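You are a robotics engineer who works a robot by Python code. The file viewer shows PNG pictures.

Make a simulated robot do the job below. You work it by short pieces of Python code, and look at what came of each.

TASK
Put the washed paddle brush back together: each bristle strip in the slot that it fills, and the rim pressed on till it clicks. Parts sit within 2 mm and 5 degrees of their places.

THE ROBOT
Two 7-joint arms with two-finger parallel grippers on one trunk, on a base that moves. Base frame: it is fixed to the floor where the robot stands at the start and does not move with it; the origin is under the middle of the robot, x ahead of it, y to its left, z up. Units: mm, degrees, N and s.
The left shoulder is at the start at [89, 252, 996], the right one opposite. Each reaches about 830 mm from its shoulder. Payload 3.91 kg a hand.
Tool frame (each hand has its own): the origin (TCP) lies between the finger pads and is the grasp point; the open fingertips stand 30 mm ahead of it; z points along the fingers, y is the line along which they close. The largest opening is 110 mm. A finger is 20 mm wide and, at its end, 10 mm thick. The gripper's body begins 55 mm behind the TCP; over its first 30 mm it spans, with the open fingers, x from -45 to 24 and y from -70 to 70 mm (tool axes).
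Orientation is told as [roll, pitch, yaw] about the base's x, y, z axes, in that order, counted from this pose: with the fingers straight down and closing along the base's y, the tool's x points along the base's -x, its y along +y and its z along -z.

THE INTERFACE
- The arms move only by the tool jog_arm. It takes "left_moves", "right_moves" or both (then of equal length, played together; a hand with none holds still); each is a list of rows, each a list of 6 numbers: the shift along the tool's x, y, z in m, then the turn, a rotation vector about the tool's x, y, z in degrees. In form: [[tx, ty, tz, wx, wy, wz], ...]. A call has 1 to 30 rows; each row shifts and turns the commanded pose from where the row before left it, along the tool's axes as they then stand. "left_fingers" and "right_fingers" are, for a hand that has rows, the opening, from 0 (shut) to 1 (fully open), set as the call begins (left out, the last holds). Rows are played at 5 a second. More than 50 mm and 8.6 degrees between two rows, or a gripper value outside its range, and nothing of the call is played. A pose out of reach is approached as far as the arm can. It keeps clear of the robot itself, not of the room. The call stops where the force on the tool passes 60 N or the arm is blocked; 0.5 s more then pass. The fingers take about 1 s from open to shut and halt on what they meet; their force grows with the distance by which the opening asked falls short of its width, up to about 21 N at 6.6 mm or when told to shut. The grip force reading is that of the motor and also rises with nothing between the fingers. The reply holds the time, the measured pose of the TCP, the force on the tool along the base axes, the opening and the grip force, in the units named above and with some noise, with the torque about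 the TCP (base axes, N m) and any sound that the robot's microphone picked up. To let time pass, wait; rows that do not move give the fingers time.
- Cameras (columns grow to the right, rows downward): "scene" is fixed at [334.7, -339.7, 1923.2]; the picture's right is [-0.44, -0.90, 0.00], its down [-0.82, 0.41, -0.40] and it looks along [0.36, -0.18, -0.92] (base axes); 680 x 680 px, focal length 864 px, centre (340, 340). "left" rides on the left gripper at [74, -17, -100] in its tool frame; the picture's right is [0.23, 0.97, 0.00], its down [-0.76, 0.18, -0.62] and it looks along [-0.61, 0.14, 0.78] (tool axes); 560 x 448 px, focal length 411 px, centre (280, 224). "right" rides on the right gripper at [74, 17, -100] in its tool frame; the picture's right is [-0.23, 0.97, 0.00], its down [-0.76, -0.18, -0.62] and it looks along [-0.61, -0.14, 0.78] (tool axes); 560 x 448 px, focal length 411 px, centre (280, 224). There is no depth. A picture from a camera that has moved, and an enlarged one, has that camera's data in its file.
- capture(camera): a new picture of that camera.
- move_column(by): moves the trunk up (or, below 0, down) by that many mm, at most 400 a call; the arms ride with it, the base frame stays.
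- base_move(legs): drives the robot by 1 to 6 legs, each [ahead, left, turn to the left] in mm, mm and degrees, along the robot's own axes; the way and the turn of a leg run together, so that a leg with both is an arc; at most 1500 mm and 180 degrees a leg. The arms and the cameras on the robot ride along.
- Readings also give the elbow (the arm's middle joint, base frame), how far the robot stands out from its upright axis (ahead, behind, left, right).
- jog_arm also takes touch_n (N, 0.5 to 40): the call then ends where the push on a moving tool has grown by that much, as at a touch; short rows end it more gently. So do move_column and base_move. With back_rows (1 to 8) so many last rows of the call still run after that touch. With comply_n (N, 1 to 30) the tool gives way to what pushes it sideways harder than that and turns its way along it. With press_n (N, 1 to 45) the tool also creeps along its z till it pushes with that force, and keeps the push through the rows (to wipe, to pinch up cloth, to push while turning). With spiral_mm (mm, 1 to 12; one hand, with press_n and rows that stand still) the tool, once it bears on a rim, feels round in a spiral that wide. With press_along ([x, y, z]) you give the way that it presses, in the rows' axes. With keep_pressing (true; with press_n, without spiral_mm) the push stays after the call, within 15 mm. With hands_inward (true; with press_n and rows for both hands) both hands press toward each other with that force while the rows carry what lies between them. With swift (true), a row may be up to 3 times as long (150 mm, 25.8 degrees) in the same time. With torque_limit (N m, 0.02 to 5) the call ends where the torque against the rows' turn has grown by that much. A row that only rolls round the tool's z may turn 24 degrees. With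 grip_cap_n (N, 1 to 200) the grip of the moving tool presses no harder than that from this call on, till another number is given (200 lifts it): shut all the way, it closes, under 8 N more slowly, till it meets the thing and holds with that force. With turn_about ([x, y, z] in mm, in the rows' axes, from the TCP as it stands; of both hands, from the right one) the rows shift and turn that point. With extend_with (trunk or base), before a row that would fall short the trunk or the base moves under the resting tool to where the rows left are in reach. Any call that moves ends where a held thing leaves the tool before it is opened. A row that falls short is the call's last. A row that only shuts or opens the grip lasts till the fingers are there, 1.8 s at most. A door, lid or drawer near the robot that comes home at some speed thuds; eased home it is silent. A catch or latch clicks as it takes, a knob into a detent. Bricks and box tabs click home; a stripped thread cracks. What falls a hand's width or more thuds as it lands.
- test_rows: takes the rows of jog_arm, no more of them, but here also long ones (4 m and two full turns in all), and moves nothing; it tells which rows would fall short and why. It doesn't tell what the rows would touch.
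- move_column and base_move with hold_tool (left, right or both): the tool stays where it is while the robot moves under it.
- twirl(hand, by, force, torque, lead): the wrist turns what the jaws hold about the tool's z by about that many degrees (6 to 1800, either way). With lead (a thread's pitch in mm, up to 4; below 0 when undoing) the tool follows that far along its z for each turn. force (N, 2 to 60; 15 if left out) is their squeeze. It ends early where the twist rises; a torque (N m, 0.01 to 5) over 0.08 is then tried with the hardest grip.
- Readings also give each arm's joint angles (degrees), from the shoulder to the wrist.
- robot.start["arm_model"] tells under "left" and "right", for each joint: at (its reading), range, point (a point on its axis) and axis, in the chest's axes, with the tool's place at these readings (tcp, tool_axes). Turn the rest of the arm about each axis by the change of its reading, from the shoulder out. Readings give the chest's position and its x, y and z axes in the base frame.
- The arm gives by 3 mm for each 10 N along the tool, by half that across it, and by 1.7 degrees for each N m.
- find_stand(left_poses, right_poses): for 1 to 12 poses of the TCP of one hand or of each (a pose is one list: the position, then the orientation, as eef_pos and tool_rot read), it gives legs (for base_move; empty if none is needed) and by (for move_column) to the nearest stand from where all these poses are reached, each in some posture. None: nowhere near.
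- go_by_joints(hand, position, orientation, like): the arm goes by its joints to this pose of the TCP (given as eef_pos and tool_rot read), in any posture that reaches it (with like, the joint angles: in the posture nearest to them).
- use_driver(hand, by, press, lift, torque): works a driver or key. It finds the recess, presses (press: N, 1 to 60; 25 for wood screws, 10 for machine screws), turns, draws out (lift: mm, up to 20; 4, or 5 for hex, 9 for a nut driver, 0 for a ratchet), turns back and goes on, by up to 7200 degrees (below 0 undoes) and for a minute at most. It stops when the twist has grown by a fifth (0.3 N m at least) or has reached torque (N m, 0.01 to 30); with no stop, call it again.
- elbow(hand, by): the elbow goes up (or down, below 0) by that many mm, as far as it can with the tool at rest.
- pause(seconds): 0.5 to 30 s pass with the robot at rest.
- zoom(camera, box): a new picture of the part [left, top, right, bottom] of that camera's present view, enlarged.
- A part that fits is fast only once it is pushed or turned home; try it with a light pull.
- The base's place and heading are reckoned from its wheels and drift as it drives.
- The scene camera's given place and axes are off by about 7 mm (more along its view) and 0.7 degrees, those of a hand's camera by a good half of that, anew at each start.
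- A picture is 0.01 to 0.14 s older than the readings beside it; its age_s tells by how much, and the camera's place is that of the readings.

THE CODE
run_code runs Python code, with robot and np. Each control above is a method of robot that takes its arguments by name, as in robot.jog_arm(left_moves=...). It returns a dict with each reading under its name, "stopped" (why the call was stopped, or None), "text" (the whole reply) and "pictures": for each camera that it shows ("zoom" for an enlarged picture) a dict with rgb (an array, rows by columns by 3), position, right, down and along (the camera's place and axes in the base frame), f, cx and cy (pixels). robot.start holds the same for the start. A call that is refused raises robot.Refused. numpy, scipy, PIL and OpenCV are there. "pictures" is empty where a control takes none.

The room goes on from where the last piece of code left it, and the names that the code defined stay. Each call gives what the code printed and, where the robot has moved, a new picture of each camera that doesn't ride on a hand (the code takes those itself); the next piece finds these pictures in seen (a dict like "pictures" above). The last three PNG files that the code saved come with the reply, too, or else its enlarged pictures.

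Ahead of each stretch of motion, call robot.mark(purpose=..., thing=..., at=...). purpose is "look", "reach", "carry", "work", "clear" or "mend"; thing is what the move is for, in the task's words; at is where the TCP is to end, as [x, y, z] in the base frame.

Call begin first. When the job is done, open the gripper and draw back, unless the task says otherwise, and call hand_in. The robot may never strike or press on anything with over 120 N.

Request:
begin()

```text
The code runs in /workdir/runs/start0.
clock: 0.0
left_eef_pos: [429.6, -45.4, 1124.7]
left_tool_rot: [0.0, -0.1, 0.0]
left_contact_force: [0.4, 1.0, -0.3]
left_moment: [0.02, -0.03, 0.0]
left_width: 110.1
left_gripper_force: 0.1
left_joint angles: [156.2, -0.2, -70.7, 71.9, 115.6, -115.2, 83.2]
left_elbow: [372.3, 219.3, 1170.3]
right_eef_pos: [287.4, -323.6, 1191.0]
right_tool_rot: [-0.1, 0.0, -0.1]
right_contact_force: [0.9, -0.6, 0.0]
right_moment: [0.01, 0.0, 0.03]
right_width: 110.0
right_gripper_force: 0.1
right_joint angles: [43.2, 130.2, 42.7, 104.5, -31.4, 115.2, -137.0]
right_elbow: [81.6, -491.1, 1227.6]
trunk travel left (down, up): [-255.0, 259.0]
robot x, y, heading: [-0.0, -0.4, 0.1]
stands out: [479.0, 321.0, 314.0, 574.0]
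chest position: [72.2, -0.4, 1006.9]
chest axes: [[0.8095, 0.0, -0.5872], [0.0, 1.0, 0.0], [0.5872, 0.0, 0.8095]]
at 0 s; pictures: scene
```

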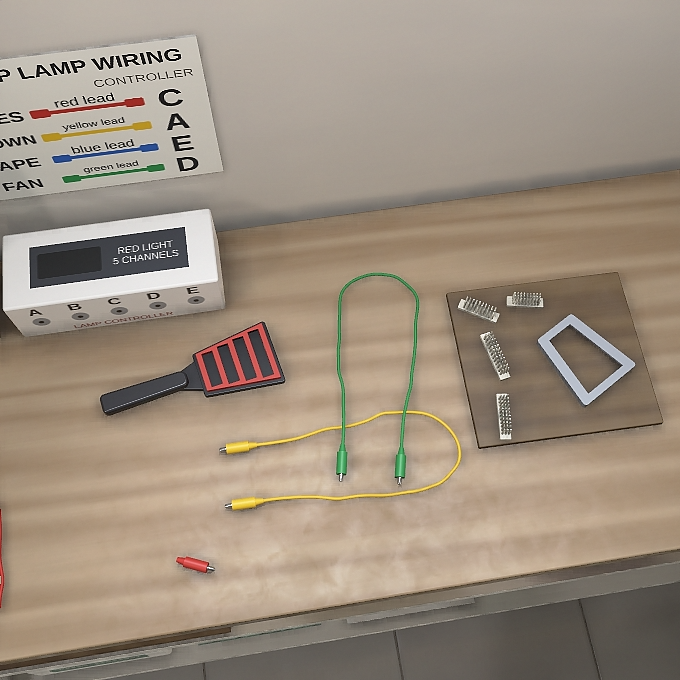

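```python
from PIL import Image
import os
print(robot.start.keys())
for k,v in robot.start.items():
    if k not in('pictures','text'): print(k,v)
def save(p,name):
    Image.fromarray(p['rgb']).save(name)
def meta(p): return {k:v for k,v in p.items() if k!='rgb'}
z1=robot.zoom(camera='scene',box=[170,295,300,425]); print(z1['text'])
zb=z1['pictures']['zoom']; print(meta(zb),zb['rgb'].shape)
z2=robot.zoom(camera='scene',box=[440,250,670,480]); zt=z2['pictures']['zoom']
save(zb,'zb.png'); save(zt,'zt.png')
```

```text
dict_keys(['stopped', 'text', 'clock', 'left_eef_pos', 'left_tool_rot', 'left_contact_force', 'left_moment', 'left_width', 'left_gripper_force', 'left_joint angles', 'left_elbow', 'right_eef_pos', 'right_tool_rot', 'right_contact_force', 'right_moment', 'right_width', 'right_gripper_force', 'right_joint angles', 'right_elbow', 'trunk travel left (down, up)', 'robot x, y, heading', 'stands out', 'chest position', 'chest axes', 'pictures', 'arm_model'])
stopped None
clock 0.0
left_eef_pos [429.6, -45.4, 1124.7]
left_tool_rot [0.0, -0.1, 0.0]
left_contact_force [0.4, 1.0, -0.3]
left_moment [0.02, -0.03, 0.0]
left_width 110.1
left_gripper_force 0.1
left_joint angles [156.2, -0.2, -70.7, 71.9, 115.6, -115.2, 83.2]
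left_elbow [372.3, 219.3, 1170.3]
right_eef_pos [287.4, -323.6, 1191.0]
right_tool_rot [-0.1, 0.0, -0.1]
right_contact_force [0.9, -0.6, 0.0]
right_moment [0.01, 0.0, 0.03]
right_width 110.0
right_gripper_force 0.1
right_joint angles [43.2, 130.2, 42.7, 104.5, -31.4, 115.2, -137.0]
right_elbow [81.6, -491.1, 1227.6]
trunk travel left (down, up) [-255.0, 259.0]
robot x, y, heading [-0.0, -0.4, 0.1]
stands out [479.0, 321.0, 314.0, 574.0]
chest position [72.2, -0.4, 1006.9]
chest axes [[0.8095, 0.0, -0.5872], [0.0, 1.0, 0.0], [0.5872, 0.0, 0.8095]]
arm_model {'left': {'at': [156.24, -0.23, -70.75, 71.93, 115.64, -115.17, 83.24], 'range': [[-66.0, 170.0], [-23.0, 147.0], [-147.0, 147.0], [2.0, 144.0], [-164.0, 164.0], [-115.0, 115.0], [-172.0, 172.0]], 'point': [[20.0, 182.0, 0.0], [20.0, 252.0, 0.0], [60.2, 251.6, 91.4], [145.0, 222.3, 308.5], [143.2, 142.7, 373.4], [109.1, -45.1, 458.3], [141.4, -45.1, 413.8]], 'axis': [[0.0, -1.0, 0.0], [-0.9152, 0.0, 0.4029], [-0.4029, 0.004, -0.9152], [0.8635, -0.3297, -0.3816], [0.1634, 0.8988, -0.4068], [-0.8038, -0.1178, -0.5831], [-0.5872, 0.0, 0.8095]], 'slides': [False, False, False, False, False, False, False], 'tcp': [220.7, -45.1, 304.5], 'tool_axes': [[-0.8095, 0.0, -0.5872], [0.0, 1.0, 0.0], [0.5872, 0.0, -0.8095]]}, 'right': {'at': [43.18, 130.21, 42.74, 104.54, -31.41, 115.16, -137.0], 'range': [[-66.0, 170.0], [-23.0, 147.0], [-147.0, 147.0], [2.0, 144.0], [-164.0, 164.0], [-115.0, 115.0], [-172.0, 172.0]], 'point': [[20.0, -182.0, 0.0], [20.0, -252.0, 0.0], [-24.1, -328.2, 47.0], [-121.6, -493.0, 183.1], [-104.9, -451.4, 275.5], [-45.2, -322.7, 428.9], [-12.8, -322.7, 384.4]], 'axis': [[0.0, -1.0, 0.0], [-0.7292, 0.0, -0.6843], [-0.4418, -0.7637, 0.4708], [-0.8787, 0.4742, -0.0554], [0.2861, 0.6158, 0.7341], [-0.5508, 0.7326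, -0.3999], [0.5881, 0.0006, -0.8088]], 'slides': [False, False, False, False, False, False, False], 'tcp': [66.6, -322.6, 275.2], 'tool_axes': [[-0.8088, 0.0019, -0.5881], [0.0012, 1.0, 0.0015], [0.5881, 0.0006, -0.8088]]}}
5.23 times; it has an f, cx and cy of its own
{'position': array([ 334.7, -339.7, 1923.2]), 'right': array([-0.4433, -0.8964,  0.    ]), 'down': array([-0.8223,  0.4067, -0.3979]), 'along': array([ 0.3567, -0.1764, -0.9174]), 'f': 4517.3, 'cx': 889.2, 'cy': 235.4, 'age_s': 0.031} (680, 680, 3)
at 0 s; pictures: zb.png, zt.png
```

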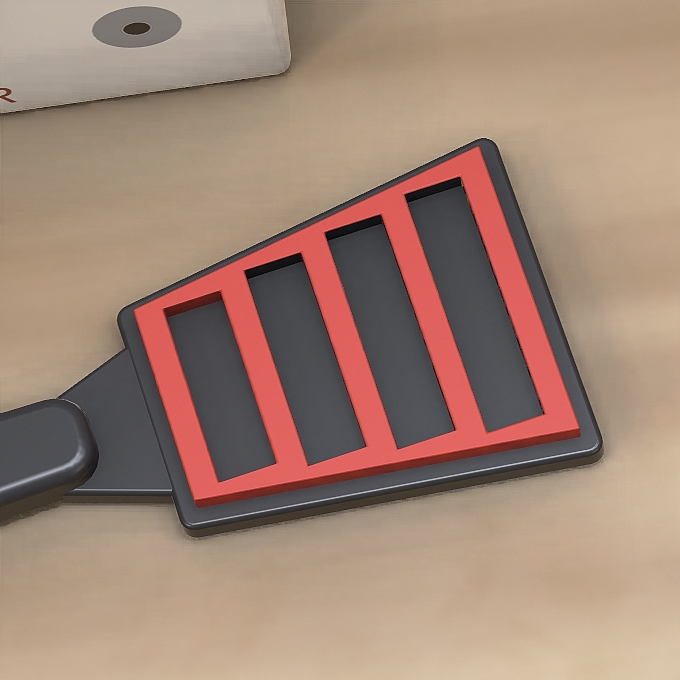

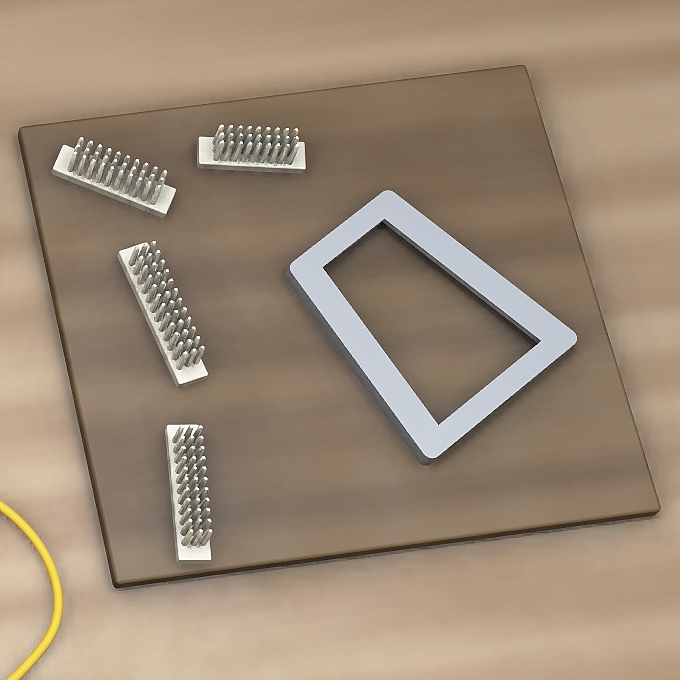

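```python
L0=robot.capture(camera='left')['pictures']['left']; R0=robot.capture(camera='right')['pictures']['right']
S0=robot.start['pictures']['scene']
print(meta(L0),meta(R0),meta(S0))
save(L0,'L0.png'); save(R0,'R0.png')
```

```text
{'position': array([ 355.6,  -61.9, 1225. ]), 'right': array([-2.279e-01,  9.736e-01, -6.000e-04]), 'down': array([0.762 , 0.1788, 0.6225]), 'along': array([ 0.6062,  0.1414, -0.7826]), 'f': 411.3, 'cx': 280.0, 'cy': 224.0, 'age_s': 0.023} {'position': array([ 214.4, -304.3, 1290.6]), 'right': array([ 0.2283,  0.9736, -0.    ]), 'down': array([ 0.761 , -0.1785,  0.6237]), 'along': array([ 0.6073, -0.1425, -0.7817]), 'f': 411.3, 'cx': 280.0, 'cy': 224.0, 'age_s': 0.049} {'position': array([ 334.7, -339.7, 1923.2]), 'right': array([-0.4433, -0.8964,  0.    ]), 'down': array([-0.8223,  0.4067, -0.3979]), 'along': array([ 0.3567, -0.1764, -0.9174]), 'f': 863.6, 'cx': 340.0, 'cy': 340.0, 'age_s': 0.031}
at 0 s; pictures: L0.png, R0.png
```

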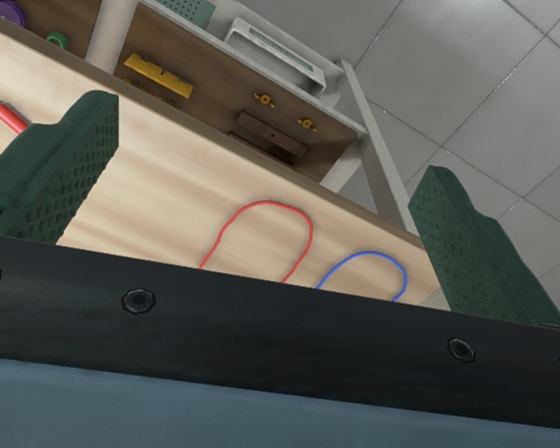

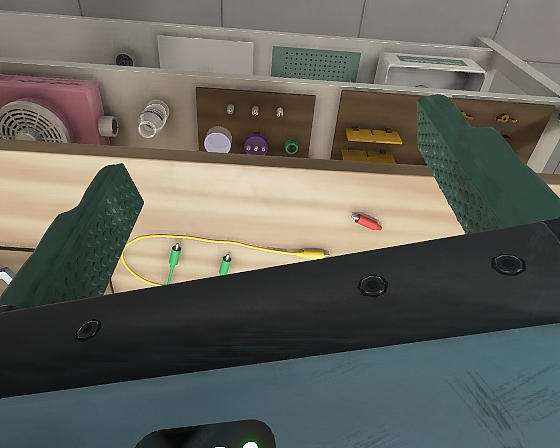

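```python
def ray(p,u,v):
    d=p['along']+p['right']*(u-p['cx'])/p['f']+p['down']*(v-p['cy'])/p['f']
    return np.array(p['position'],float), d/np.linalg.norm(d)
def onz(p,u,v,z):
    o,d=ray(p,u,v); return o+d*(z-o[2])/d[2]
def proj(p,X):
    X=np.asarray(X,float)-p['position']; z=X@p['along']
    return np.stack([p['cx']+p['f']*(X@p['right'])/z,p['cy']+p['f']*(X@p['down'])/z],-1)
def tri(obs):
    A=np.zeros((3,3));b=np.zeros(3);rs=[]
    for p,u,v in obs:
        o,d=ray(p,u,v);M=np.eye(3)-np.outer(d,d);A+=M;b+=M@o;rs.append((o,M))
    X=np.linalg.solve(A,b)
    return X.round(1),[round(float(np.linalg.norm(M@(X-o))),1) for o,M in rs]
for a,b in [((213,569),(353,216)),((341,479),(227,257)),((400,483),(177,245)),((227,506),(328,255))]:
    print(tri([(S0,*a),(R0,*b)]))
za=robot.zoom(camera='scene',box=[445,275,560,390])['pictures']['zoom']
zc=robot.zoom(camera='scene',box=[450,330,565,445])['pictures']['zoom']
zr=robot.zoom(camera='scene',box=[528,302,643,417])['pictures']['zoom']
save(za,'za.png');save(zc,'zc.png');save(zr,'zr.png')
```

```text
(array([ 542.3, -281. ,  880. ]), [5.8, 5.8])
(array([ 571.3, -460.1,  882.6]), [1.8, 1.8])
(array([ 536.1, -520.9,  880.7]), [0.5, 0.5])
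(array([ 604.3, -323.9,  876.9]), [4.3, 4.3])
at 0 s; pictures: za.png, zc.png, zr.png
```

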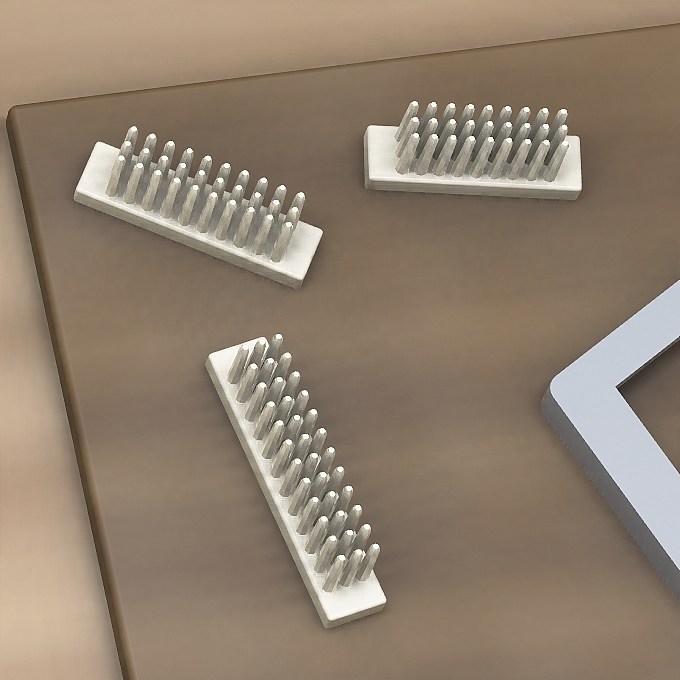

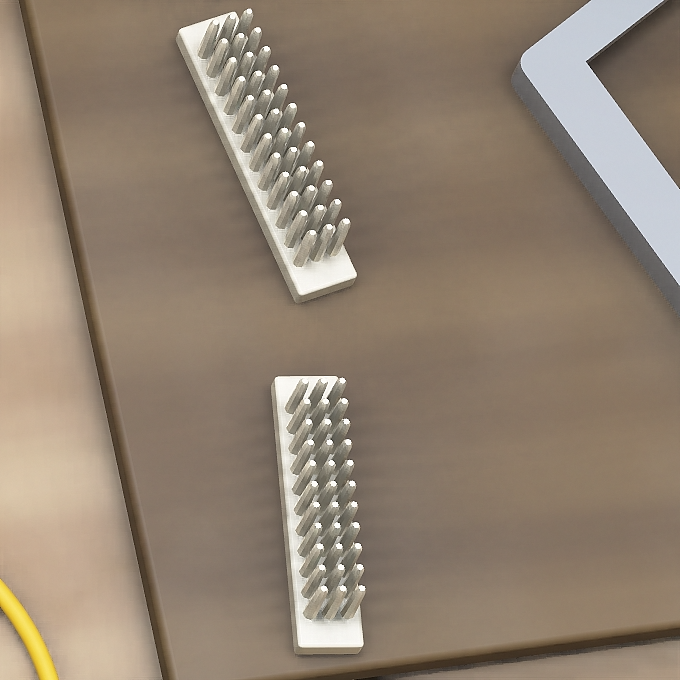

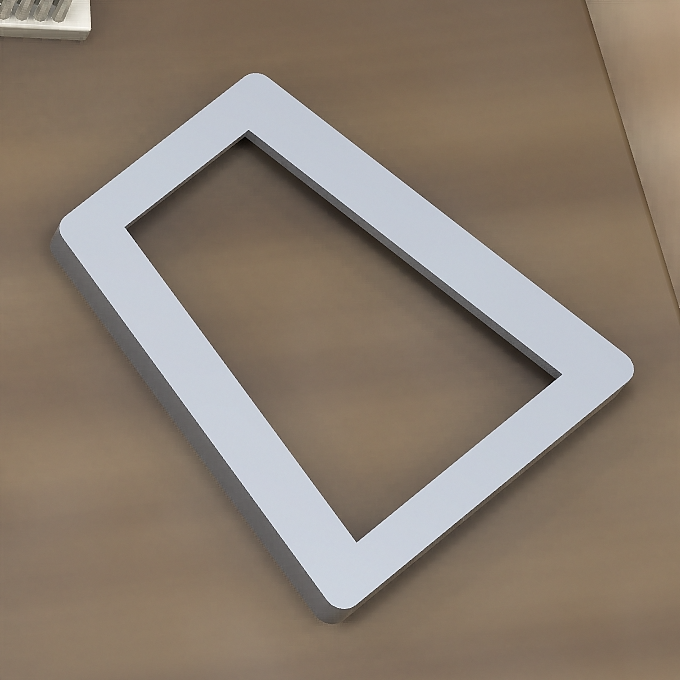

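```python
np.set_printoptions(suppress=True,precision=1,linewidth=150)
def quad(p,pts,z,name):
    P=np.array([onz(p,u,v,z) for u,v in pts])
    e=[np.linalg.norm(P[(i+1)%4]-P[i]) for i in range(4)]
    a=[np.degrees(np.arctan2(*(P[(i+1)%4]-P[i])[[1,0]])) for i in range(4)]
    print(name,'c',P.mean(0),'edges',np.array(e),'ang',np.array(a))
    return P
zs=885
A=quad(za,[(366,125),(581,137),(582,192),(366,181)],zs,'A 9')
B=quad(za,[(99,141),(324,230),(302,282),(74,191)],zs,'B 10')
D=quad(za,[(208,354),(265,336),(387,602),(329,622)],zs,'D 12')
C=quad(zc,[(275,376),(338,376),(364,647),(299,648)],zs,'C 11')
RO=quad(zr,[(254,66),(641,372),(342,616),(54,224)],890,'rim out')
RI=quad(zr,[(248,130),(562,376),(357,542),(125,227)],890,'rim in')
zz=889
quad(zb,[(164,309),(221,291),(276,463),(218,482)],zz,'s1')
quad(zb,[(244,270),(301,252),(366,447),(308,466)],zz,'s2')
quad(zb,[(324,232),(381,214),(455,430),(398,449)],zz,'s3')
quad(zb,[(404,194),(461,177),(544,414),(487,433)],zz,'s4')
RED=quad(zb,[(135,310),(479,146),(580,429),(195,500)],zz,'red')
quad(zb,[(116,310),(492,134),(606,452),(185,530)],zz-4,'head')
for u,v in [(102,405),(446,295),(617,272),(662,423),(478,446),(0,668),(680,548),(222,230),(680,170),(224,308),(218,283),(209,208)]: print((u,v),onz(S0,u,v,876))
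```

```text
A 9 c [ 678.5 -785.7  885. ] edges [48.5 13.8 48.5 14.1] ang [-119.9  149.3   60.4  -30.7]
B 10 c [ 694.7 -723.6  885. ] edges [54.1 14.1 54.6 14. ] ang [-140.6  129.1   39.3  -53.1]
D 12 c [ 629.  -710.3  885. ] edges [13.7 67.1 13.8 67.4] ang [-97.7 173.   83.4  -7.1]
C 11 c [ 552.6 -678.2  885. ] edges [13.6 60.7 13.7 60.9] ang [-116.3  154.4   64.6  -25.7]
rim out c [ 577.9 -809.8  890. ] edges [106.2  90.8 105.6  61.7] ang [-160.2  101.8    3.9  -77.7]
rim in c [ 577.7 -809.9  890. ] edges [85.6 62.3 85.2 37.8] ang [-159.8  101.7    3.8  -77.9]
s1 c [ 773.8 -373.   889. ] edges [14.7 48.3 14.7 48.4] ang [-97.1 173.2  83.3  -6.9]
s2 c [ 771.2 -394.7  889. ] edges [14.8 55.1 14.8 55.2] ang [-97.  173.4  83.3  -6.6]
s3 c [ 768.7 -416.4  889. ] edges [14.8 61.4 14.6 61.5] ang [-97.  173.4  83.6  -6.4]
s4 c [ 766.1 -438.1  889. ] edges [14.9 67.7 14.7 68.1] ang [-98.  173.3  83.5  -6.5]
red c [ 769.8 -405.7  889. ] edges [94.8 81.  95.  53.2] ang [-88.2 173.5  74.9  -6.6]
head c [ 768.8 -405.5  885. ] edges [103.7  91.3 104.1  61.6] ang [-88.6 173.5  74.9  -6.6]
(102, 405) [ 795.6 -227.8  876. ]
(446, 295) [ 737.8 -699.   876. ]
(617, 272) [ 664.7 -925.8  876. ]
(662, 423) [ 457.8 -856.4  876. ]
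(478, 446) [ 535.1 -632.   876. ]
(0, 668) [549.2 -15.3 876. ]
(680, 548) [ 318.3 -785.5  876. ]
(222, 230) [ 965.4 -467.4  876. ]
(680, 170) [  764.1 -1100.2   876. ]
(224, 308) [ 852.9 -422.1  876. ]
(218, 283) [ 891.2 -429.7  876. ]
(209, 208) [1006.6 -465.1  876. ]
at 0 s; pictures: none, as the robot has not moved
```

```python
poses=[[678,-786,915,0,0,60],[695,-724,915,0,0,39],[629,-710,915,0,0,-7],[553,-678,915,0,0,-26],[774,-373,918,0,0,-6.6],[766,-438,918,0,0,-6.6],[774,-373,1000,0,0,-6.6],[678,-786,1000,0,0,60]]
for extra in ([],[[578,-810,912,0,0,-78],[578,-810,1000,0,0,-78]],[[578,-810,912,0,0,12],[770,-405,918,0,0,83.4]]):
    r=robot.find_stand(right_poses=poses+extra); print(r)
```

```text
{'stopped': None, 'text': 'legs: [[225.0, -225.0, 0.0]]\nby: 0.0', 'legs': [[225.0, -225.0, 0.0]], 'by': 0.0, 'pictures': {}}
{'stopped': None, 'text': 'legs: [[225.0, -225.0, 0.0]]\nby: 0.0', 'legs': [[225.0, -225.0, 0.0]], 'by': 0.0, 'pictures': {}}
{'stopped': None, 'text': 'legs: [[225.0, -225.0, 0.0]]\nby: 0.0', 'legs': [[225.0, -225.0, 0.0]], 'by': 0.0, 'pictures': {}}
at 0 s; pictures: scene
```

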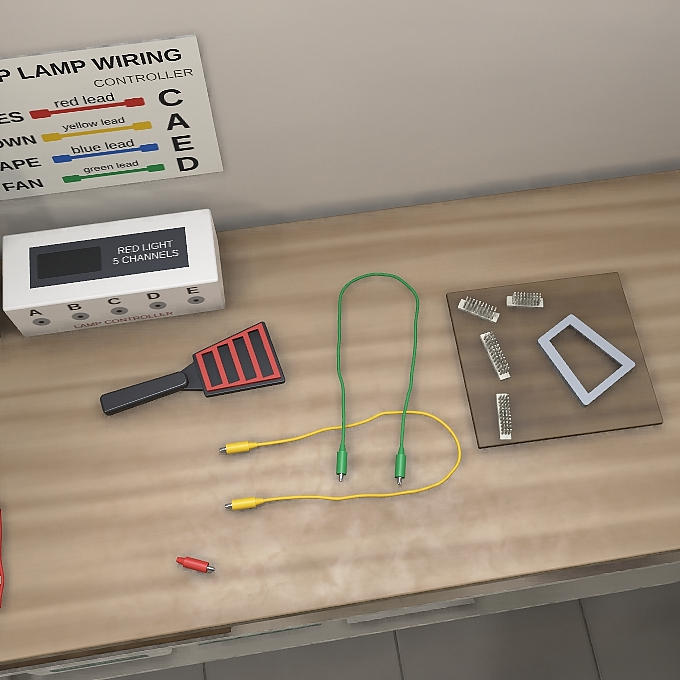

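```python
from scipy.spatial.transform import Rotation as Rot
from scipy.optimize import least_squares
print(robot.find_stand(right_poses=[[1100,-500,1000,0,0,0]])['text'])
print(robot.find_stand(right_poses=[[900,-500,1000,0,0,0]])['text'])
print(robot.find_stand(right_poses=[[774,-373,918,0,0,-6.6]])['text'])
print(robot.find_stand(right_poses=[[678,-786,915,0,0,60]])['text'])
AM=robot.start['arm_model']['right']
def fk(q):
    R=np.eye(3);t=np.zeros(3);pts=[]
    for i in range(7):
        a=np.array(AM['axis'][i]);a/=np.linalg.norm(a);p=np.array(AM['point'][i])
        pts.append(R@p+t)
        Ri=Rot.from_rotvec(a*np.radians(q[i]-AM['at'][i])).as_matrix()
        t=R@(p-Ri@p)+t;R=R@Ri
    return R@np.array(AM['tcp'])+t,R@np.array(AM['tool_axes']).T,pts
R_0=np.diag([-1.,1,-1])
def Rof(rpy): return Rot.from_euler('xyz',rpy,degrees=True).as_matrix()@R_0
Cp=np.array(robot.start['chest position']);CR=np.array(robot.start['chest axes']).T
lo,hi=np.array(AM['range']).T
def ik(pos,rpy,stand,q0):
    Rb=Rot.from_euler('z',stand[2],degrees=True).as_matrix()
    cp=Rb@Cp+[stand[0],stand[1],0];cR=Rb@CR
    pt=cR.T@(np.array(pos)-cp);Rt=cR.T@Rof(rpy)
    def f(q):
        p,R,_=fk(q)
        return np.r_[p-pt,200*Rot.from_matrix(R@Rt.T).as_rotvec(),0.6*((q-(lo+hi)/2)/((hi-lo)/2))**5]
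    s=least_squares(f,np.clip(q0,lo+1,hi-1),bounds=(lo,hi),max_nfev=60)
    p,R,pts=fk(s.x)
    return s.x,np.linalg.norm(s.fun[:6]),cR@pts[3]+cp
tests=[[553,-678,915,0,0,-26],[629,-710,915,0,0,-7],[695,-724,915,0,0,39],[678,-786,915,0,0,60],[678,-786,980,0,0,60],[774,-373,918,0,0,-6.6],[774,-373,980,0,0,-6.6],[578,-810,912,0,0,-78]]
for st in [(100,-200,0),(60,-215,20),(30,-220,30),(225,-225,0)]:
    print(st,'edge dist',530-(st[0]*.958-st[1]*.287))
    q=np.array(AM['at'])
    for t in tests:
        q,e,el=ik(t[:3],t[3:],st,q);print('  ',t,q.round(0),round(e,1),el.round(0))
```

```text
legs: None
by: None
legs: [[225.0, -225.0, 0.0], [0.0, 0.0, 30.0]]
by: 100.0
legs: [[225.0, 0.0, 0.0]]
by: 0.0
legs: [[225.0, -225.0, 0.0]]
by: 0.0
(100, -200, 0) edge dist 376.8
   [553, -678, 915, 0, 0, -26] [  21.  115.   15.  104.  -67.   83. -135.] 0.0 [ 254. -750. 1131.]
   [629, -710, 915, 0, 0, -7] [ -12.  115.   49.   82.  -73.   91. -162.] 0.0 [ 322. -743. 1091.]
   [695, -724, 915, 0, 0, 39] [ -18.  118.   56.   90.  -90.   84. -172.] 109.9 [ 343. -734. 1085.]
   [678, -786, 915, 0, 0, 60] [  10.  147.  -23.  104. -110.    5. -172.] 151.9 [ 332. -644. 1228.]
   [678, -786, 980, 0, 0, 60] [  18.  147.  -22.  106. -108.   11. -172.] 173.2 [ 299. -643. 1246.]
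   [774, -373, 918, 0, 0, -6.6] [ -43.  147.   90.   77.  -83.   88. -129.] 53.3 [ 478. -608. 1052.]
   [774, -373, 980, 0, 0, -6.6] [ -37.  147.   90.   75.  -80.   90. -130.] 62.1 [ 471. -608. 1082.]
   [578, -810, 912, 0, 0, -78] [   2.  107.   35.   77.  -76.   93. -105.] 0.0 [ 274. -765. 1078.]
(60, -215, 20) edge dist 410.815
   [553, -678, 915, 0, 0, -26] [  79.  120.  -45.  108.  -69.   85. -139.] 0.0 [ 249. -732. 1118.]
   [629, -710, 915, 0, 0, -7] [  64.  108.  -28.   87.  -74.   92. -164.] 0.0 [ 321. -729. 1088.]
   [695, -724, 915, 0, 0, 39] [  47.  108.  -14.   96.  -90.   82. -172.] 114.4 [ 349. -718. 1094.]
   [678, -786, 915, 0, 0, 60] [ -12.  146.  -65.   58. -148.  -75. -115.] 0.0 [ 491. -547. 1161.]
   [678, -786, 980, 0, 0, 60] [  -9.  147.  -70.   51. -148.  -84. -113.] 0.0 [ 481. -548. 1175.]
   [774, -373, 918, 0, 0, -6.6] [  -2.  147.   -6.   81. -164.  -51.  -11.] 123.8 [ 473. -529. 1197.]
   [774, -373, 980, 0, 0, -6.6] [   1.  147.   -6.   74. -164.  -63.   -6.] 135.1 [ 464. -532. 1206.]
   [578, -810, 912, 0, 0, -78] [   7.  147.  -69.   79. -162.  -62.   18.] 0.0 [ 429. -567. 1220.]
(30, -220, 30) edge dist 438.12
   [553, -678, 915, 0, 0, -26] [  99.  126.  -62.  104.  -74.   92. -142.] 0.0 [ 247. -716. 1085.]
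   [629, -710, 915, 0, 0, -7] [  88.  114.  -53.   83.  -76.   93. -168.] 0.0 [ 321. -705. 1080.]
   [695, -724, 915, 0, 0, 39] [  68.  117.  -44.   97.  -90.   74. -172.] 124.9 [ 341. -686. 1118.]
   [678, -786, 915, 0, 0, 60] [ -21.  136.  -88.   51. -124.  -86. -124.] 0.0 [ 519. -522. 1112.]
   [678, -786, 980, 0, 0, 60] [ -15.  135.  -95.   42. -126.  -94. -120.] 0.0 [ 504. -534. 1131.]
   [774, -373, 918, 0, 0, -6.6] [ -41.  147.  -14.    2. -164. -112.    5.] 79.6 [ 564. -420. 1029.]
   [774, -373, 980, 0, 0, -6.6] [ -34.  147.  -17.    2. -164. -115.    5.] 75.5 [ 559. -424. 1062.]
   [578, -810, 912, 0, 0, -78] [  -8.  105.  -98.    2. -127. -112.   27.] 66.8 [ 429. -661. 1038.]
(225, -225, 0) edge dist 249.875
   [553, -678, 915, 0, 0, -26] [ -37.   82.   97.  129.  -76.  110. -121.] 0.0 [ 298. -811.  994.]
   [629, -710, 915, 0, 0, -7] [  27.   95.   25.  112.  -79.  103. -148.] 0.0 [ 346. -808. 1030.]
   [695, -724, 915, 0, 0, 39] [ -61.  104.  117.  108.  -90.  112. -172.] 74.5 [ 419. -795.  997.]
   [678, -786, 915, 0, 0, 60] [  26.  147.  -34.  123. -115.   10. -172.] 131.9 [ 384. -673. 1257.]
   [678, -786, 980, 0, 0, 60] [  35.  147.  -29.  126. -109.   23. -172.] 159.2 [ 344. -671. 1266.]
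   [774, -373, 918, 0, 0, -6.6] [ -40.  147.   90.   94.  -78.   96. -112.] 5.3 [ 600. -633. 1066.]
   [774, -373, 980, 0, 0, -6.6] [ -33.  147.   90.   91.  -72.   98. -113.] 13.2 [ 589. -633. 1101.]
   [578, -810, 912, 0, 0, -78] [-40.  81.  97. 105. -87. 110. -96.] 0.0 [ 289. -811.  993.]
at 0 s; pictures: scene
```

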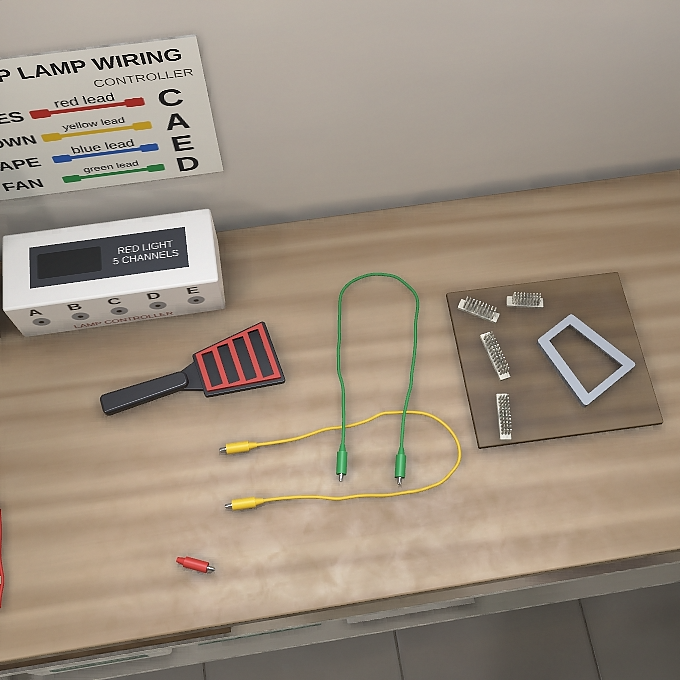

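```python
for p in ([950,-300,1000],[950,-700,1000],[850,-900,1000],[1000,-100,1050],[1000,-400,1050],[-900,-400,1000]):
    print(p,robot.find_stand(right_poses=[p+[0,0,0]])['text'].replace('\n',' '))
tests=[[553,-678,915,0,0,-26],[629,-710,915,0,0,-7],[629,-710,980,0,0,-7],[766,-438,918,0,0,-6.6],[774,-373,918,0,0,-6.6],[774,-373,980,0,0,-6.6],[678,-786,915,0,0,-120],[578,-810,912,0,0,-78]]
for st in [(215,-150,0),(235,-100,0),(235,-100,-17),(215,-150,-17),(200,-200,-17)]:
    print(st,'edge dist',530-(st[0]*.958-st[1]*.287))
    q=np.array(AM['at'])
    for t in tests:
        q,e,el=ik(t[:3],t[3:],st,q);print('  ',t,q.round(0),round(e,1),el.round(0))
```

```text
[950, -300, 1000] legs: [[300.0, 75.0, 0.0], [0.0, 0.0, 30.0]] by: 100.0
[950, -700, 1000] legs: [[150.0, -450.0, 0.0], [0.0, 0.0, 60.0]] by: 100.0
[850, -900, 1000] legs: [[150.0, -450.0, 0.0], [0.0, 0.0, 30.0]] by: 100.0
[1000, -100, 1050] legs: [[375.0, 300.0, 0.0], [0.0, 0.0, 30.0]] by: 100.0
[1000, -400, 1050] legs: [[225.0, -225.0, 0.0], [0.0, 0.0, 60.0]] by: 200.0
[-900, -400, 1000] legs: [[-525.0, -75.0, 0.0]] by: 0.0
(215, -150, 0) edge dist 280.98
   [553, -678, 915, 0, 0, -26] [  72.  116.  -33.  117.  -69.   86. -143.] 0.0 [ 246. -708. 1117.]
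   [629, -710, 915, 0, 0, -7] [ 124.   89.  -70.   99.  -87.  109. -162.] 0.0 [ 338. -735. 1005.]
   [629, -710, 980, 0, 0, -7] [ 170.   85. -108.   94.  -84.  115. -163.] 4.7 [ 353. -731. 1030.]
   [766, -438, 918, 0, 0, -6.6] [ 144.   49.  -97.   95.  -77.   96. -128.] 0.0 [ 532. -635. 1068.]
   [774, -373, 918, 0, 0, -6.6] [ 144.   41.  -97.   93.  -76.   94. -121.] 0.0 [ 563. -596. 1077.]
   [774, -373, 980, 0, 0, -6.6] [ 150.   38.  -96.   88.  -71.  100. -123.] 0.0 [ 559. -586. 1108.]
   [678, -786, 915, 0, 0, -120] [142.  80. -89.  74. -92. 106. -66.] 0.0 [ 388. -725. 1019.]
   [578, -810, 912, 0, 0, -78] [  89.  100.  -42.   88.  -84.  102. -111.] 0.0 [ 286. -734. 1036.]
(235, -100, 0) edge dist 276.17
   [553, -678, 915, 0, 0, -26] [  82.  117.  -43.  111.  -71.   89. -152.] 0.0 [ 245. -659. 1103.]
   [629, -710, 915, 0, 0, -7] [  81.   95.  -30.   93.  -86.  105. -172.] 0.0 [ 333. -685. 1023.]
   [629, -710, 980, 0, 0, -7] [  35.   95.   26.   88.  -85.  115. -172.] 1.4 [ 351. -683. 1038.]
   [766, -438, 918, 0, 0, -6.6] [ -13.  128.   52.   98.  -66.   84. -137.] 0.0 [ 504. -599. 1130.]
   [774, -373, 918, 0, 0, -6.6] [ -24.  133.   68.   98.  -70.   88. -127.] 0.0 [ 543. -577. 1109.]
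   [774, -373, 980, 0, 0, -6.6] [ -17.  135.   68.   93.  -65.   93. -129.] 0.0 [ 536. -567. 1139.]
   [678, -786, 915, 0, 0, -120] [ 13. 109.  16.  66. -71.  91. -78.] 0.0 [ 395. -664. 1091.]
   [578, -810, 912, 0, 0, -78] [  54.  115.  -32.   78.  -64.   84. -126.] 0.0 [ 309. -661. 1123.]
(235, -100, -17) edge dist 276.17
   [553, -678, 915, 0, 0, -26] [   9.  113.   30.  102.  -70.   87. -148.] 0.0 [ 244. -680. 1113.]
   [629, -710, 915, 0, 0, -7] [ -31.  118.   76.   81.  -81.   98. -172.] 0.0 [ 325. -686. 1058.]
   [629, -710, 980, 0, 0, -7] [ -42.  121.  104.   76.  -90.  114. -172.] 2.0 [ 349. -682. 1042.]
   [766, -438, 918, 0, 0, -6.6] [ -42.  147.   90.   84.  -81.   94. -139.] 20.0 [ 476. -601. 1059.]
   [774, -373, 918, 0, 0, -6.6] [ -41.  147.   90.   92.  -80.   87. -131.] 50.6 [ 476. -601. 1060.]
   [774, -373, 980, 0, 0, -6.6] [ -35.  147.   90.   90.  -75.   89. -132.] 58.1 [ 467. -598. 1094.]
   [678, -786, 915, 0, 0, -120] [-29. 134.  56.  46. -67.  91. -81.] 0.0 [ 403. -648. 1086.]
   [578, -810, 912, 0, 0, -78] [ -11.  117.   43.   68.  -70.   89. -121.] 0.0 [ 297. -682. 1095.]
(215, -150, -17) edge dist 280.98
   [553, -678, 915, 0, 0, -26] [   5.  119.   34.  106.  -67.   83. -141.] 0.0 [ 249. -721. 1131.]
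   [629, -710, 915, 0, 0, -7] [ -23.  123.   64.   86.  -74.   92. -165.] 0.0 [ 321. -724. 1087.]
   [629, -710, 980, 0, 0, -7] [ -16.  126.   63.   80.  -70.   98. -167.] 0.0 [ 325. -712. 1118.]
   [766, -438, 918, 0, 0, -6.6] [ -42.  147.   90.   89.  -81.   87. -133.] 51.2 [ 456. -651. 1058.]
   [774, -373, 918, 0, 0, -6.6] [ -42.  147.   90.   96.  -81.   79. -127.] 84.6 [ 456. -651. 1058.]
   [774, -373, 980, 0, 0, -6.6] [ -35.  147.   90.   94.  -75.   81. -128.] 91.3 [ 447. -648. 1092.]
   [678, -786, 915, 0, 0, -120] [-28. 134.  59.  56. -69.  91. -72.] 0.0 [ 383. -696. 1090.]
   [578, -810, 912, 0, 0, -78] [ -11.  118.   45.   77.  -71.   89. -112.] 0.0 [ 280. -730. 1099.]
(200, -200, -17) edge dist 281.0
   [553, -678, 915, 0, 0, -26] [   1.  123.   39.  110.  -65.   80. -133.] 0.0 [ 259. -763. 1144.]
   [629, -710, 915, 0, 0, -7] [ -24.  127.   65.   90.  -73.   90. -157.] 0.0 [ 325. -765. 1095.]
   [629, -710, 980, 0, 0, -7] [ -17.  130.   65.   85.  -68.   96. -160.] 0.0 [ 327. -752. 1125.]
   [766, -438, 918, 0, 0, -6.6] [ -42.  147.   90.   94.  -81.   80. -129.] 81.5 [ 441. -701. 1057.]
   [774, -373, 918, 0, 0, -6.6] [ -42.  147.   90.  100.  -81.   72. -123.] 117.5 [ 442. -701. 1055.]
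   [774, -373, 980, 0, 0, -6.6] [ -36.  147.   90.   98.  -75.   74. -124.] 123.4 [ 433. -698. 1089.]
   [678, -786, 915, 0, 0, -120] [-29. 135.  63.  63. -70.  90. -63.] 0.0 [ 373. -743. 1092.]
   [578, -810, 912, 0, 0, -78] [ -13.  119.   49.   85.  -71.   89. -103.] 0.0 [ 271. -779. 1100.]
at 0 s; pictures: scene
```

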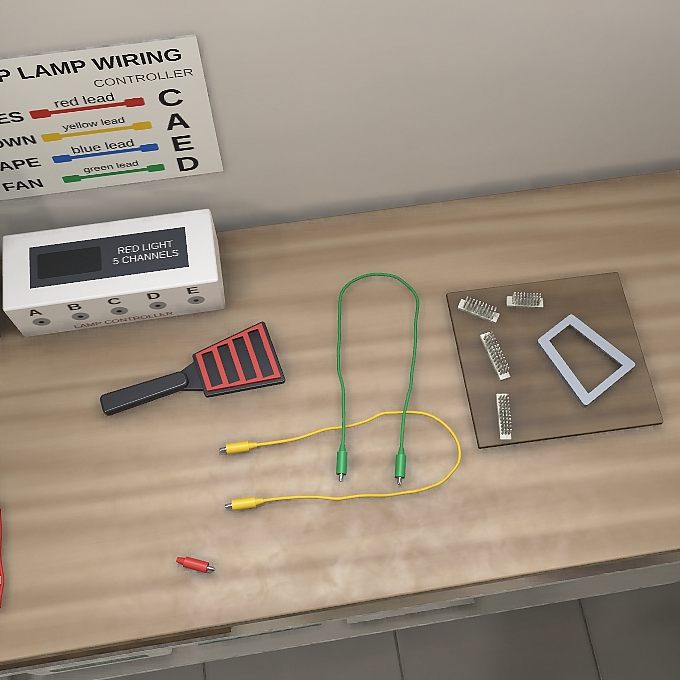

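```python
tests=[[553,-678,915,0,0,-26],[629,-710,915,0,0,-7],[629,-710,980,0,0,-7],[700,-570,980,0,0,-7],[766,-438,918,0,0,-6.6],[774,-373,918,0,0,-6.6],[774,-373,980,0,0,-6.6],[678,-786,915,0,0,-120],[678,-786,990,0,0,-120],[695,-724,915,0,0,-141],[578,-810,912,0,0,-78]]
lo_=lo.copy();lo[1]=85
for st in [(190,-200,20),(190,-190,12),(175,-220,25)]:
    print(st,'edge dist',530-(st[0]*.958-st[1]*.287))
    q=np.array(AM['at'])
    for t in tests:
        q,e,el=ik(t[:3],t[3:],st,q);print('  ',t,q.round(0),round(e,1),el.round(0))
lo=lo_
```

```text
(190, -200, 20) edge dist 290.58000000000004
   [553, -678, 915, 0, 0, -26] [ 105.  138.  -63.  125.  -70.   91. -143.] 0.0 [ 246. -707. 1090.]
   [629, -710, 915, 0, 0, -7] [  99.  125.  -60.  109.  -73.   92. -165.] 0.0 [ 321. -726. 1086.]
   [629, -710, 980, 0, 0, -7] [  90.  127.  -47.  104.  -67.   97. -167.] 0.0 [ 325. -715. 1119.]
   [700, -570, 980, 0, 0, -7] [  60.  123.  -18.  110.  -59.   88. -146.] 0.0 [ 415. -689. 1165.]
   [766, -438, 918, 0, 0, -6.6] [  17.  123.   17.  108.  -61.   77. -128.] 0.0 [ 535. -635. 1165.]
   [774, -373, 918, 0, 0, -6.6] [   6.  130.   29.  107.  -59.   74. -121.] 0.0 [ 569. -594. 1176.]
   [774, -373, 980, 0, 0, -6.6] [  12.  133.   29.  102.  -53.   81. -125.] 0.0 [ 553. -586. 1200.]
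   [678, -786, 915, 0, 0, -120] [ 60. 129. -53.  87. -52.  73. -75.] 0.0 [ 395. -685. 1176.]
   [678, -786, 990, 0, 0, -120] [ 55. 135. -48.  80. -44.  80. -80.] 0.0 [ 398. -660. 1210.]
   [695, -724, 915, 0, 0, -141] [ 54. 132. -47.  96. -49.  69. -46.] 0.0 [ 407. -667. 1199.]
   [578, -810, 912, 0, 0, -78] [  86.  136.  -68.   97.  -64.   80. -118.] 0.0 [ 293. -699. 1143.]
(190, -190, 12) edge dist 293.45000000000005
   [553, -678, 915, 0, 0, -26] [  94.  127.  -54.  123.  -69.   88. -140.] 0.0 [ 248. -724. 1104.]
   [629, -710, 915, 0, 0, -7] [  84.  114.  -44.  106.  -73.   91. -162.] 0.0 [ 322. -739. 1091.]
   [629, -710, 980, 0, 0, -7] [  74.  118.  -30.  101.  -66.   96. -165.] 0.0 [ 324. -726. 1125.]
   [700, -570, 980, 0, 0, -7] [  36.  121.    6.  105.  -59.   88. -145.] 0.0 [ 416. -691. 1167.]
   [766, -438, 918, 0, 0, -6.6] [  -1.  129.   36.  101.  -61.   78. -129.] 0.0 [ 529. -630. 1159.]
   [774, -373, 918, 0, 0, -6.6] [ -11.  134.   48.   99.  -62.   79. -122.] 0.0 [ 565. -596. 1152.]
   [774, -373, 980, 0, 0, -6.6] [  -6.  136.   50.   94.  -58.   86. -124.] 0.0 [ 554. -589. 1174.]
   [678, -786, 915, 0, 0, -120] [ 44. 124. -33.  83. -52.  74. -73.] 0.0 [ 390. -697. 1170.]
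   [678, -786, 990, 0, 0, -120] [ 38. 134. -33.  77. -39.  79. -81.] 0.0 [ 398. -660. 1215.]
   [695, -724, 915, 0, 0, -141] [ 36. 131. -29.  92. -45.  67. -46.] 0.0 [ 408. -667. 1204.]
   [578, -810, 912, 0, 0, -78] [  68.  130.  -55.   95.  -57.   74. -119.] 0.0 [ 298. -700. 1172.]
(175, -220, 25) edge dist 299.21000000000004
   [553, -678, 915, 0, 0, -26] [ 113.  141.  -66.  126.  -73.   97. -141.] 0.0 [ 251. -720. 1060.]
   [629, -710, 915, 0, 0, -7] [ 102.  130.  -63.  110.  -73.   92. -164.] 0.0 [ 322. -730. 1086.]
   [629, -710, 980, 0, 0, -7] [  94.  132.  -51.  105.  -66.   97. -166.] 0.0 [ 325. -719. 1119.]
   [700, -570, 980, 0, 0, -7] [  66.  126.  -26.  111.  -58.   88. -145.] 0.0 [ 417. -693. 1167.]
   [766, -438, 918, 0, 0, -6.6] [  25.  122.    8.  109.  -61.   76. -127.] 0.0 [ 538. -638. 1166.]
   [774, -373, 918, 0, 0, -6.6] [  12.  128.   21.  107.  -58.   74. -121.] 0.0 [ 572. -595. 1179.]
   [774, -373, 980, 0, 0, -6.6] [  17.  132.   22.  102.  -52.   80. -125.] 0.0 [ 554. -587. 1204.]
   [678, -786, 915, 0, 0, -120] [ 66. 132. -60.  88. -53.  73. -74.] 0.0 [ 393. -691. 1176.]
   [678, -786, 990, 0, 0, -120] [ 63. 136. -53.  82. -48.  82. -77.] 0.0 [ 392. -673. 1201.]
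   [695, -724, 915, 0, 0, -141] [ 62. 133. -54.  97. -52.  70. -43.] 0.0 [ 402. -679. 1191.]
   [578, -810, 912, 0, 0, -78] [  97.  139.  -72.   98.  -69.   86. -115.] 0.0 [ 285. -714. 1114.]
at 0 s; pictures: none, as the robot has not moved
```

```python
st=(140,-235,15);q=np.array(AM['at'])
ok=True
for t in tests:
    q,e,el=ik(t[:3],t[3:],st,q);print('  ',t,q.round(0),round(e,1),el.round(0)); ok&=e<1
if ok:
    robot.mark(purpose='reach',thing='bristle strips',at=[501,-473,1191])
    r=robot.base_move(legs=[[108,-251,15]]);print(r['text'])
    last=r
    R1=robot.capture(camera='right');print(R1['text']);R1=R1['pictures']['right'];L1=robot.capture(camera='left')['pictures']['left']
    save(R1,'R1.png');save(L1,'L1.png')
```

```text
[553, -678, 915, 0, 0, -26] [  91.  121.  -49.  123.  -70.   90. -131.] 0.0 [ 259. -773. 1097.]
   [629, -710, 915, 0, 0, -7] [  73.  112.  -35.  105.  -72.   89. -156.] 0.0 [ 327. -771. 1099.]
   [629, -710, 980, 0, 0, -7] [  65.  117.  -22.  100.  -65.   95. -159.] 0.0 [ 327. -759. 1132.]
   [700, -570, 980, 0, 0, -7] [  24.  120.   19.  100.  -61.   89. -140.] 0.0 [ 427. -713. 1159.]
   [766, -438, 918, 0, 0, -6.6] [ -13.  130.   50.   92.  -65.   83. -127.] 0.0 [ 534. -641. 1130.]
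   [774, -373, 918, 0, 0, -6.6] [ -27.  135.   68.   88.  -71.   89. -120.] 0.0 [ 570. -604. 1103.]
   [774, -373, 980, 0, 0, -6.6] [ -20.  138.   68.   83.  -66.   95. -122.] 0.0 [ 562. -594. 1132.]
   [678, -786, 915, 0, 0, -120] [-29.  87.  87.  83. -94. 111. -56.] 0.0 [ 389. -775.  999.]
   [678, -786, 990, 0, 0, -120] [-66.  88. 133.  82. -94. 115. -56.] 22.8 [ 389. -775. 1013.]
   [695, -724, 915, 0, 0, -141] [ 44.  92.   9.  89. -88. 106. -24.] 0.0 [ 403. -770. 1017.]
   [578, -810, 912, 0, 0, -78] [  83.  121.  -53.   97.  -70.   86. -105.] 0.0 [ 272. -768. 1112.]
at 0 s; pictures: none, as the robot has not moved
```

```python
st=(150,-230,18);ok=True
for t in tests:
    q,e,el=ik(t[:3],t[3:],st,np.array([45,125,-10,100,-60,85,-130-t[5]*.6]));print('  ',t,q.round(0),round(e,1),el.round(0)); ok&=e<1
if ok:
    v=Rot.from_euler('z',-9,degrees=True).apply([150,-230,0])/0.996
    tcp=Rot.from_euler('z',18,degrees=True).apply(robot.start['right_eef_pos'])+[150,-230,0]
    robot.mark(purpose='reach',thing='bristle strips',at=tcp.round().tolist())
    r=robot.base_move(legs=[[float(v[0]),float(v[1]),18]]);print(r['text'])
    last=r
    R1=robot.capture(camera='right');print(R1['text']);R1=R1['pictures']['right'];L1=robot.capture(camera='left')['pictures']['left']
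    save(R1,'R1.png');save(L1,'L1.png')
```

```text
[553, -678, 915, 0, 0, -26] [  97.  128.  -55.  124.  -70.   89. -134.] 0.0 [ 254. -755. 1100.]
   [629, -710, 915, 0, 0, -7] [  86.  117.  -47.  107.  -72.   90. -158.] 0.0 [ 325. -762. 1094.]
   [629, -710, 980, 0, 0, -7] [  77.  120.  -34.  102.  -66.   96. -160.] 0.0 [ 326. -750. 1126.]
   [700, -570, 980, 0, 0, -7] [  38.  119.    5.  103.  -60.   89. -141.] 0.0 [ 426. -711. 1159.]
   [766, -438, 918, 0, 0, -6.6] [  -6.  124.   43.   97.  -66.   83. -126.] 0.0 [ 539. -645. 1133.]
   [774, -373, 918, 0, 0, -6.6] [ -16.  131.   55.   94.  -67.   84. -119.] 0.0 [ 572. -606. 1127.]
   [774, -373, 980, 0, 0, -6.6] [ -13.  132.   59.   89.  -64.   92. -121.] 0.0 [ 567. -600. 1144.]
   [678, -786, 915, 0, 0, -120] [ 56. 120. -37.  85. -60.  80. -65.] 0.0 [ 376. -734. 1145.]
   [678, -786, 990, 0, 0, -120] [ 52. 125. -29.  78. -55.  88. -68.] 0.0 [ 377. -717. 1174.]
   [695, -724, 915, 0, 0, -141] [ 52. 119. -29.  92. -62.  79. -33.] 0.0 [ 389. -730. 1147.]
   [578, -810, 912, 0, 0, -78] [  87.  127.  -60.   98.  -68.   85. -108.] 0.0 [ 276. -751. 1119.]
clock: 3.2
left_eef_pos: [575.6, -140.6, 1123.3]
left_tool_rot: [0.0, 0.0, 18.2]
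left_contact_force: [0.1, 0.1, 1.2]
left_moment: [-0.01, 0.0, -0.01]
left_width: 110.1
left_gripper_force: 0.0
left_joint angles: [156.2, -0.2, -70.8, 71.9, 115.6, -115.2, 83.2]
left_elbow: [433.5, 95.6, 1171.3]
right_eef_pos: [526.4, -449.1, 1191.0]
right_tool_rot: [0.0, -0.1, 18.2]
right_contact_force: [-0.4, 0.0, 0.2]
right_moment: [0.01, 0.02, -0.01]
right_width: 110.0
right_gripper_force: 0.2
right_joint angles: [43.2, 130.2, 42.7, 104.5, -31.4, 115.2, -137.0]
right_elbow: [387.5, -676.0, 1224.5]
trunk travel left (down, up): [-255.0, 259.0]
robot x, y, heading: [151.3, -235.1, 18.2]
stands out: [479.0, 321.0, 314.0, 574.0]
chest position: [221.3, -209.4, 1006.9]
chest axes: [[0.7688, 0.2532, -0.5872], [-0.3127, 0.9499, 0.0002], [0.5578, 0.1835, 0.8094]]
taken
at 3 s; pictures: scene, R1.png, L1.png
```

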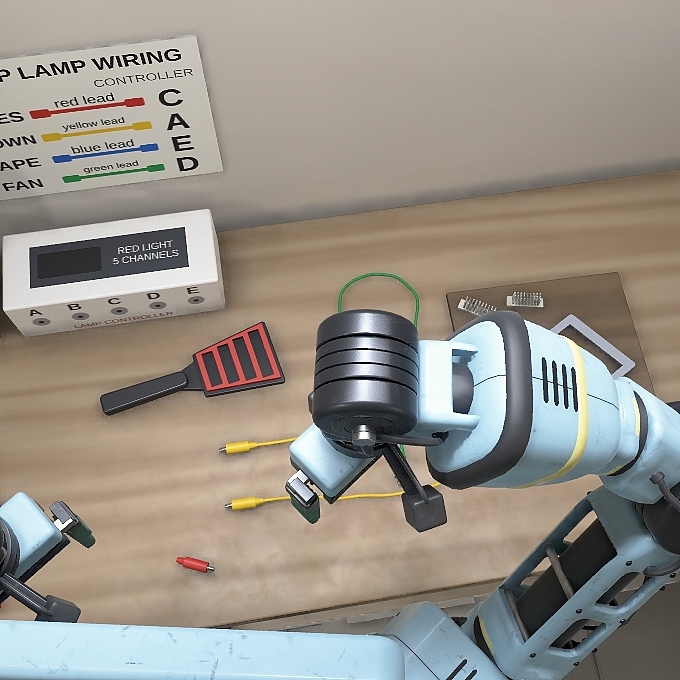

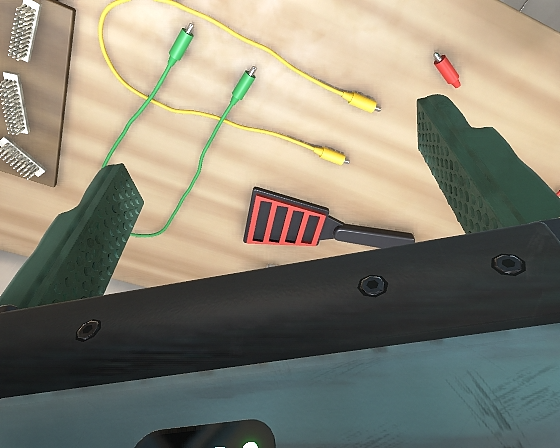

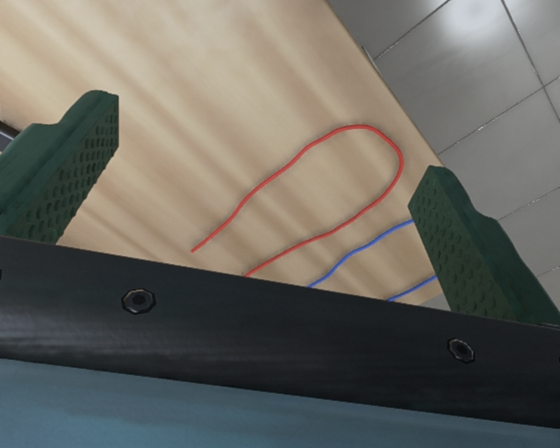

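```python
np.set_printoptions(suppress=True,precision=3,linewidth=150)
def zoom(box,cam='right',name=None):
    p=robot.zoom(camera=cam,box=[int(b) for b in box])['pictures']['zoom']
    if name: save(p,name+'.png')
    return p
R1b=zoom([235,175,345,263],name='R1b'); R1s=zoom([0,0,120,96]); R1s2=zoom([0,65,150,185],name='R1s2')
R1g=zoom([150,10,290,122]);R1y=zoom([310,40,470,168])
R1fl=zoom([60,150,180,246]);R1fr=zoom([390,80,510,176],name='R1fr')
for p in (R1,R1b,R1s,R1s2): print(meta(p),p['rgb'].shape)
```

```text
{'position': array([ 451.5, -453.9, 1289.5]), 'right': array([-0.087,  0.996,  0.001]), 'down': array([0.779, 0.067, 0.624]), 'along': array([ 0.621,  0.055, -0.782]), 'f': 411.3, 'cx': 280.0, 'cy': 224.0, 'age_s': 0.022} (448, 560, 3)
{'position': array([ 451.5, -453.9, 1289.5]), 'right': array([-0.087,  0.996,  0.001]), 'down': array([0.779, 0.067, 0.624]), 'along': array([ 0.621,  0.055, -0.782]), 'f': 2093.8, 'cx': 229.1, 'cy': 249.5, 'age_s': 0.022} (448, 560, 3)
{'position': array([ 451.5, -453.9, 1289.5]), 'right': array([-0.087,  0.996,  0.001]), 'down': array([0.779, 0.067, 0.624]), 'along': array([ 0.621,  0.055, -0.782]), 'f': 1919.3, 'cx': 1306.7, 'cy': 1045.3, 'age_s': 0.022} (448, 560, 3)
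{'position': array([ 451.5, -453.9, 1289.5]), 'right': array([-0.087,  0.996,  0.001]), 'down': array([0.779, 0.067, 0.624]), 'along': array([ 0.621,  0.055, -0.782]), 'f': 1535.4, 'cx': 1045.3, 'cy': 593.6, 'age_s': 0.022} (448, 560, 3)
at 3 s; pictures: R1b.png, R1s2.png, R1fr.png
```

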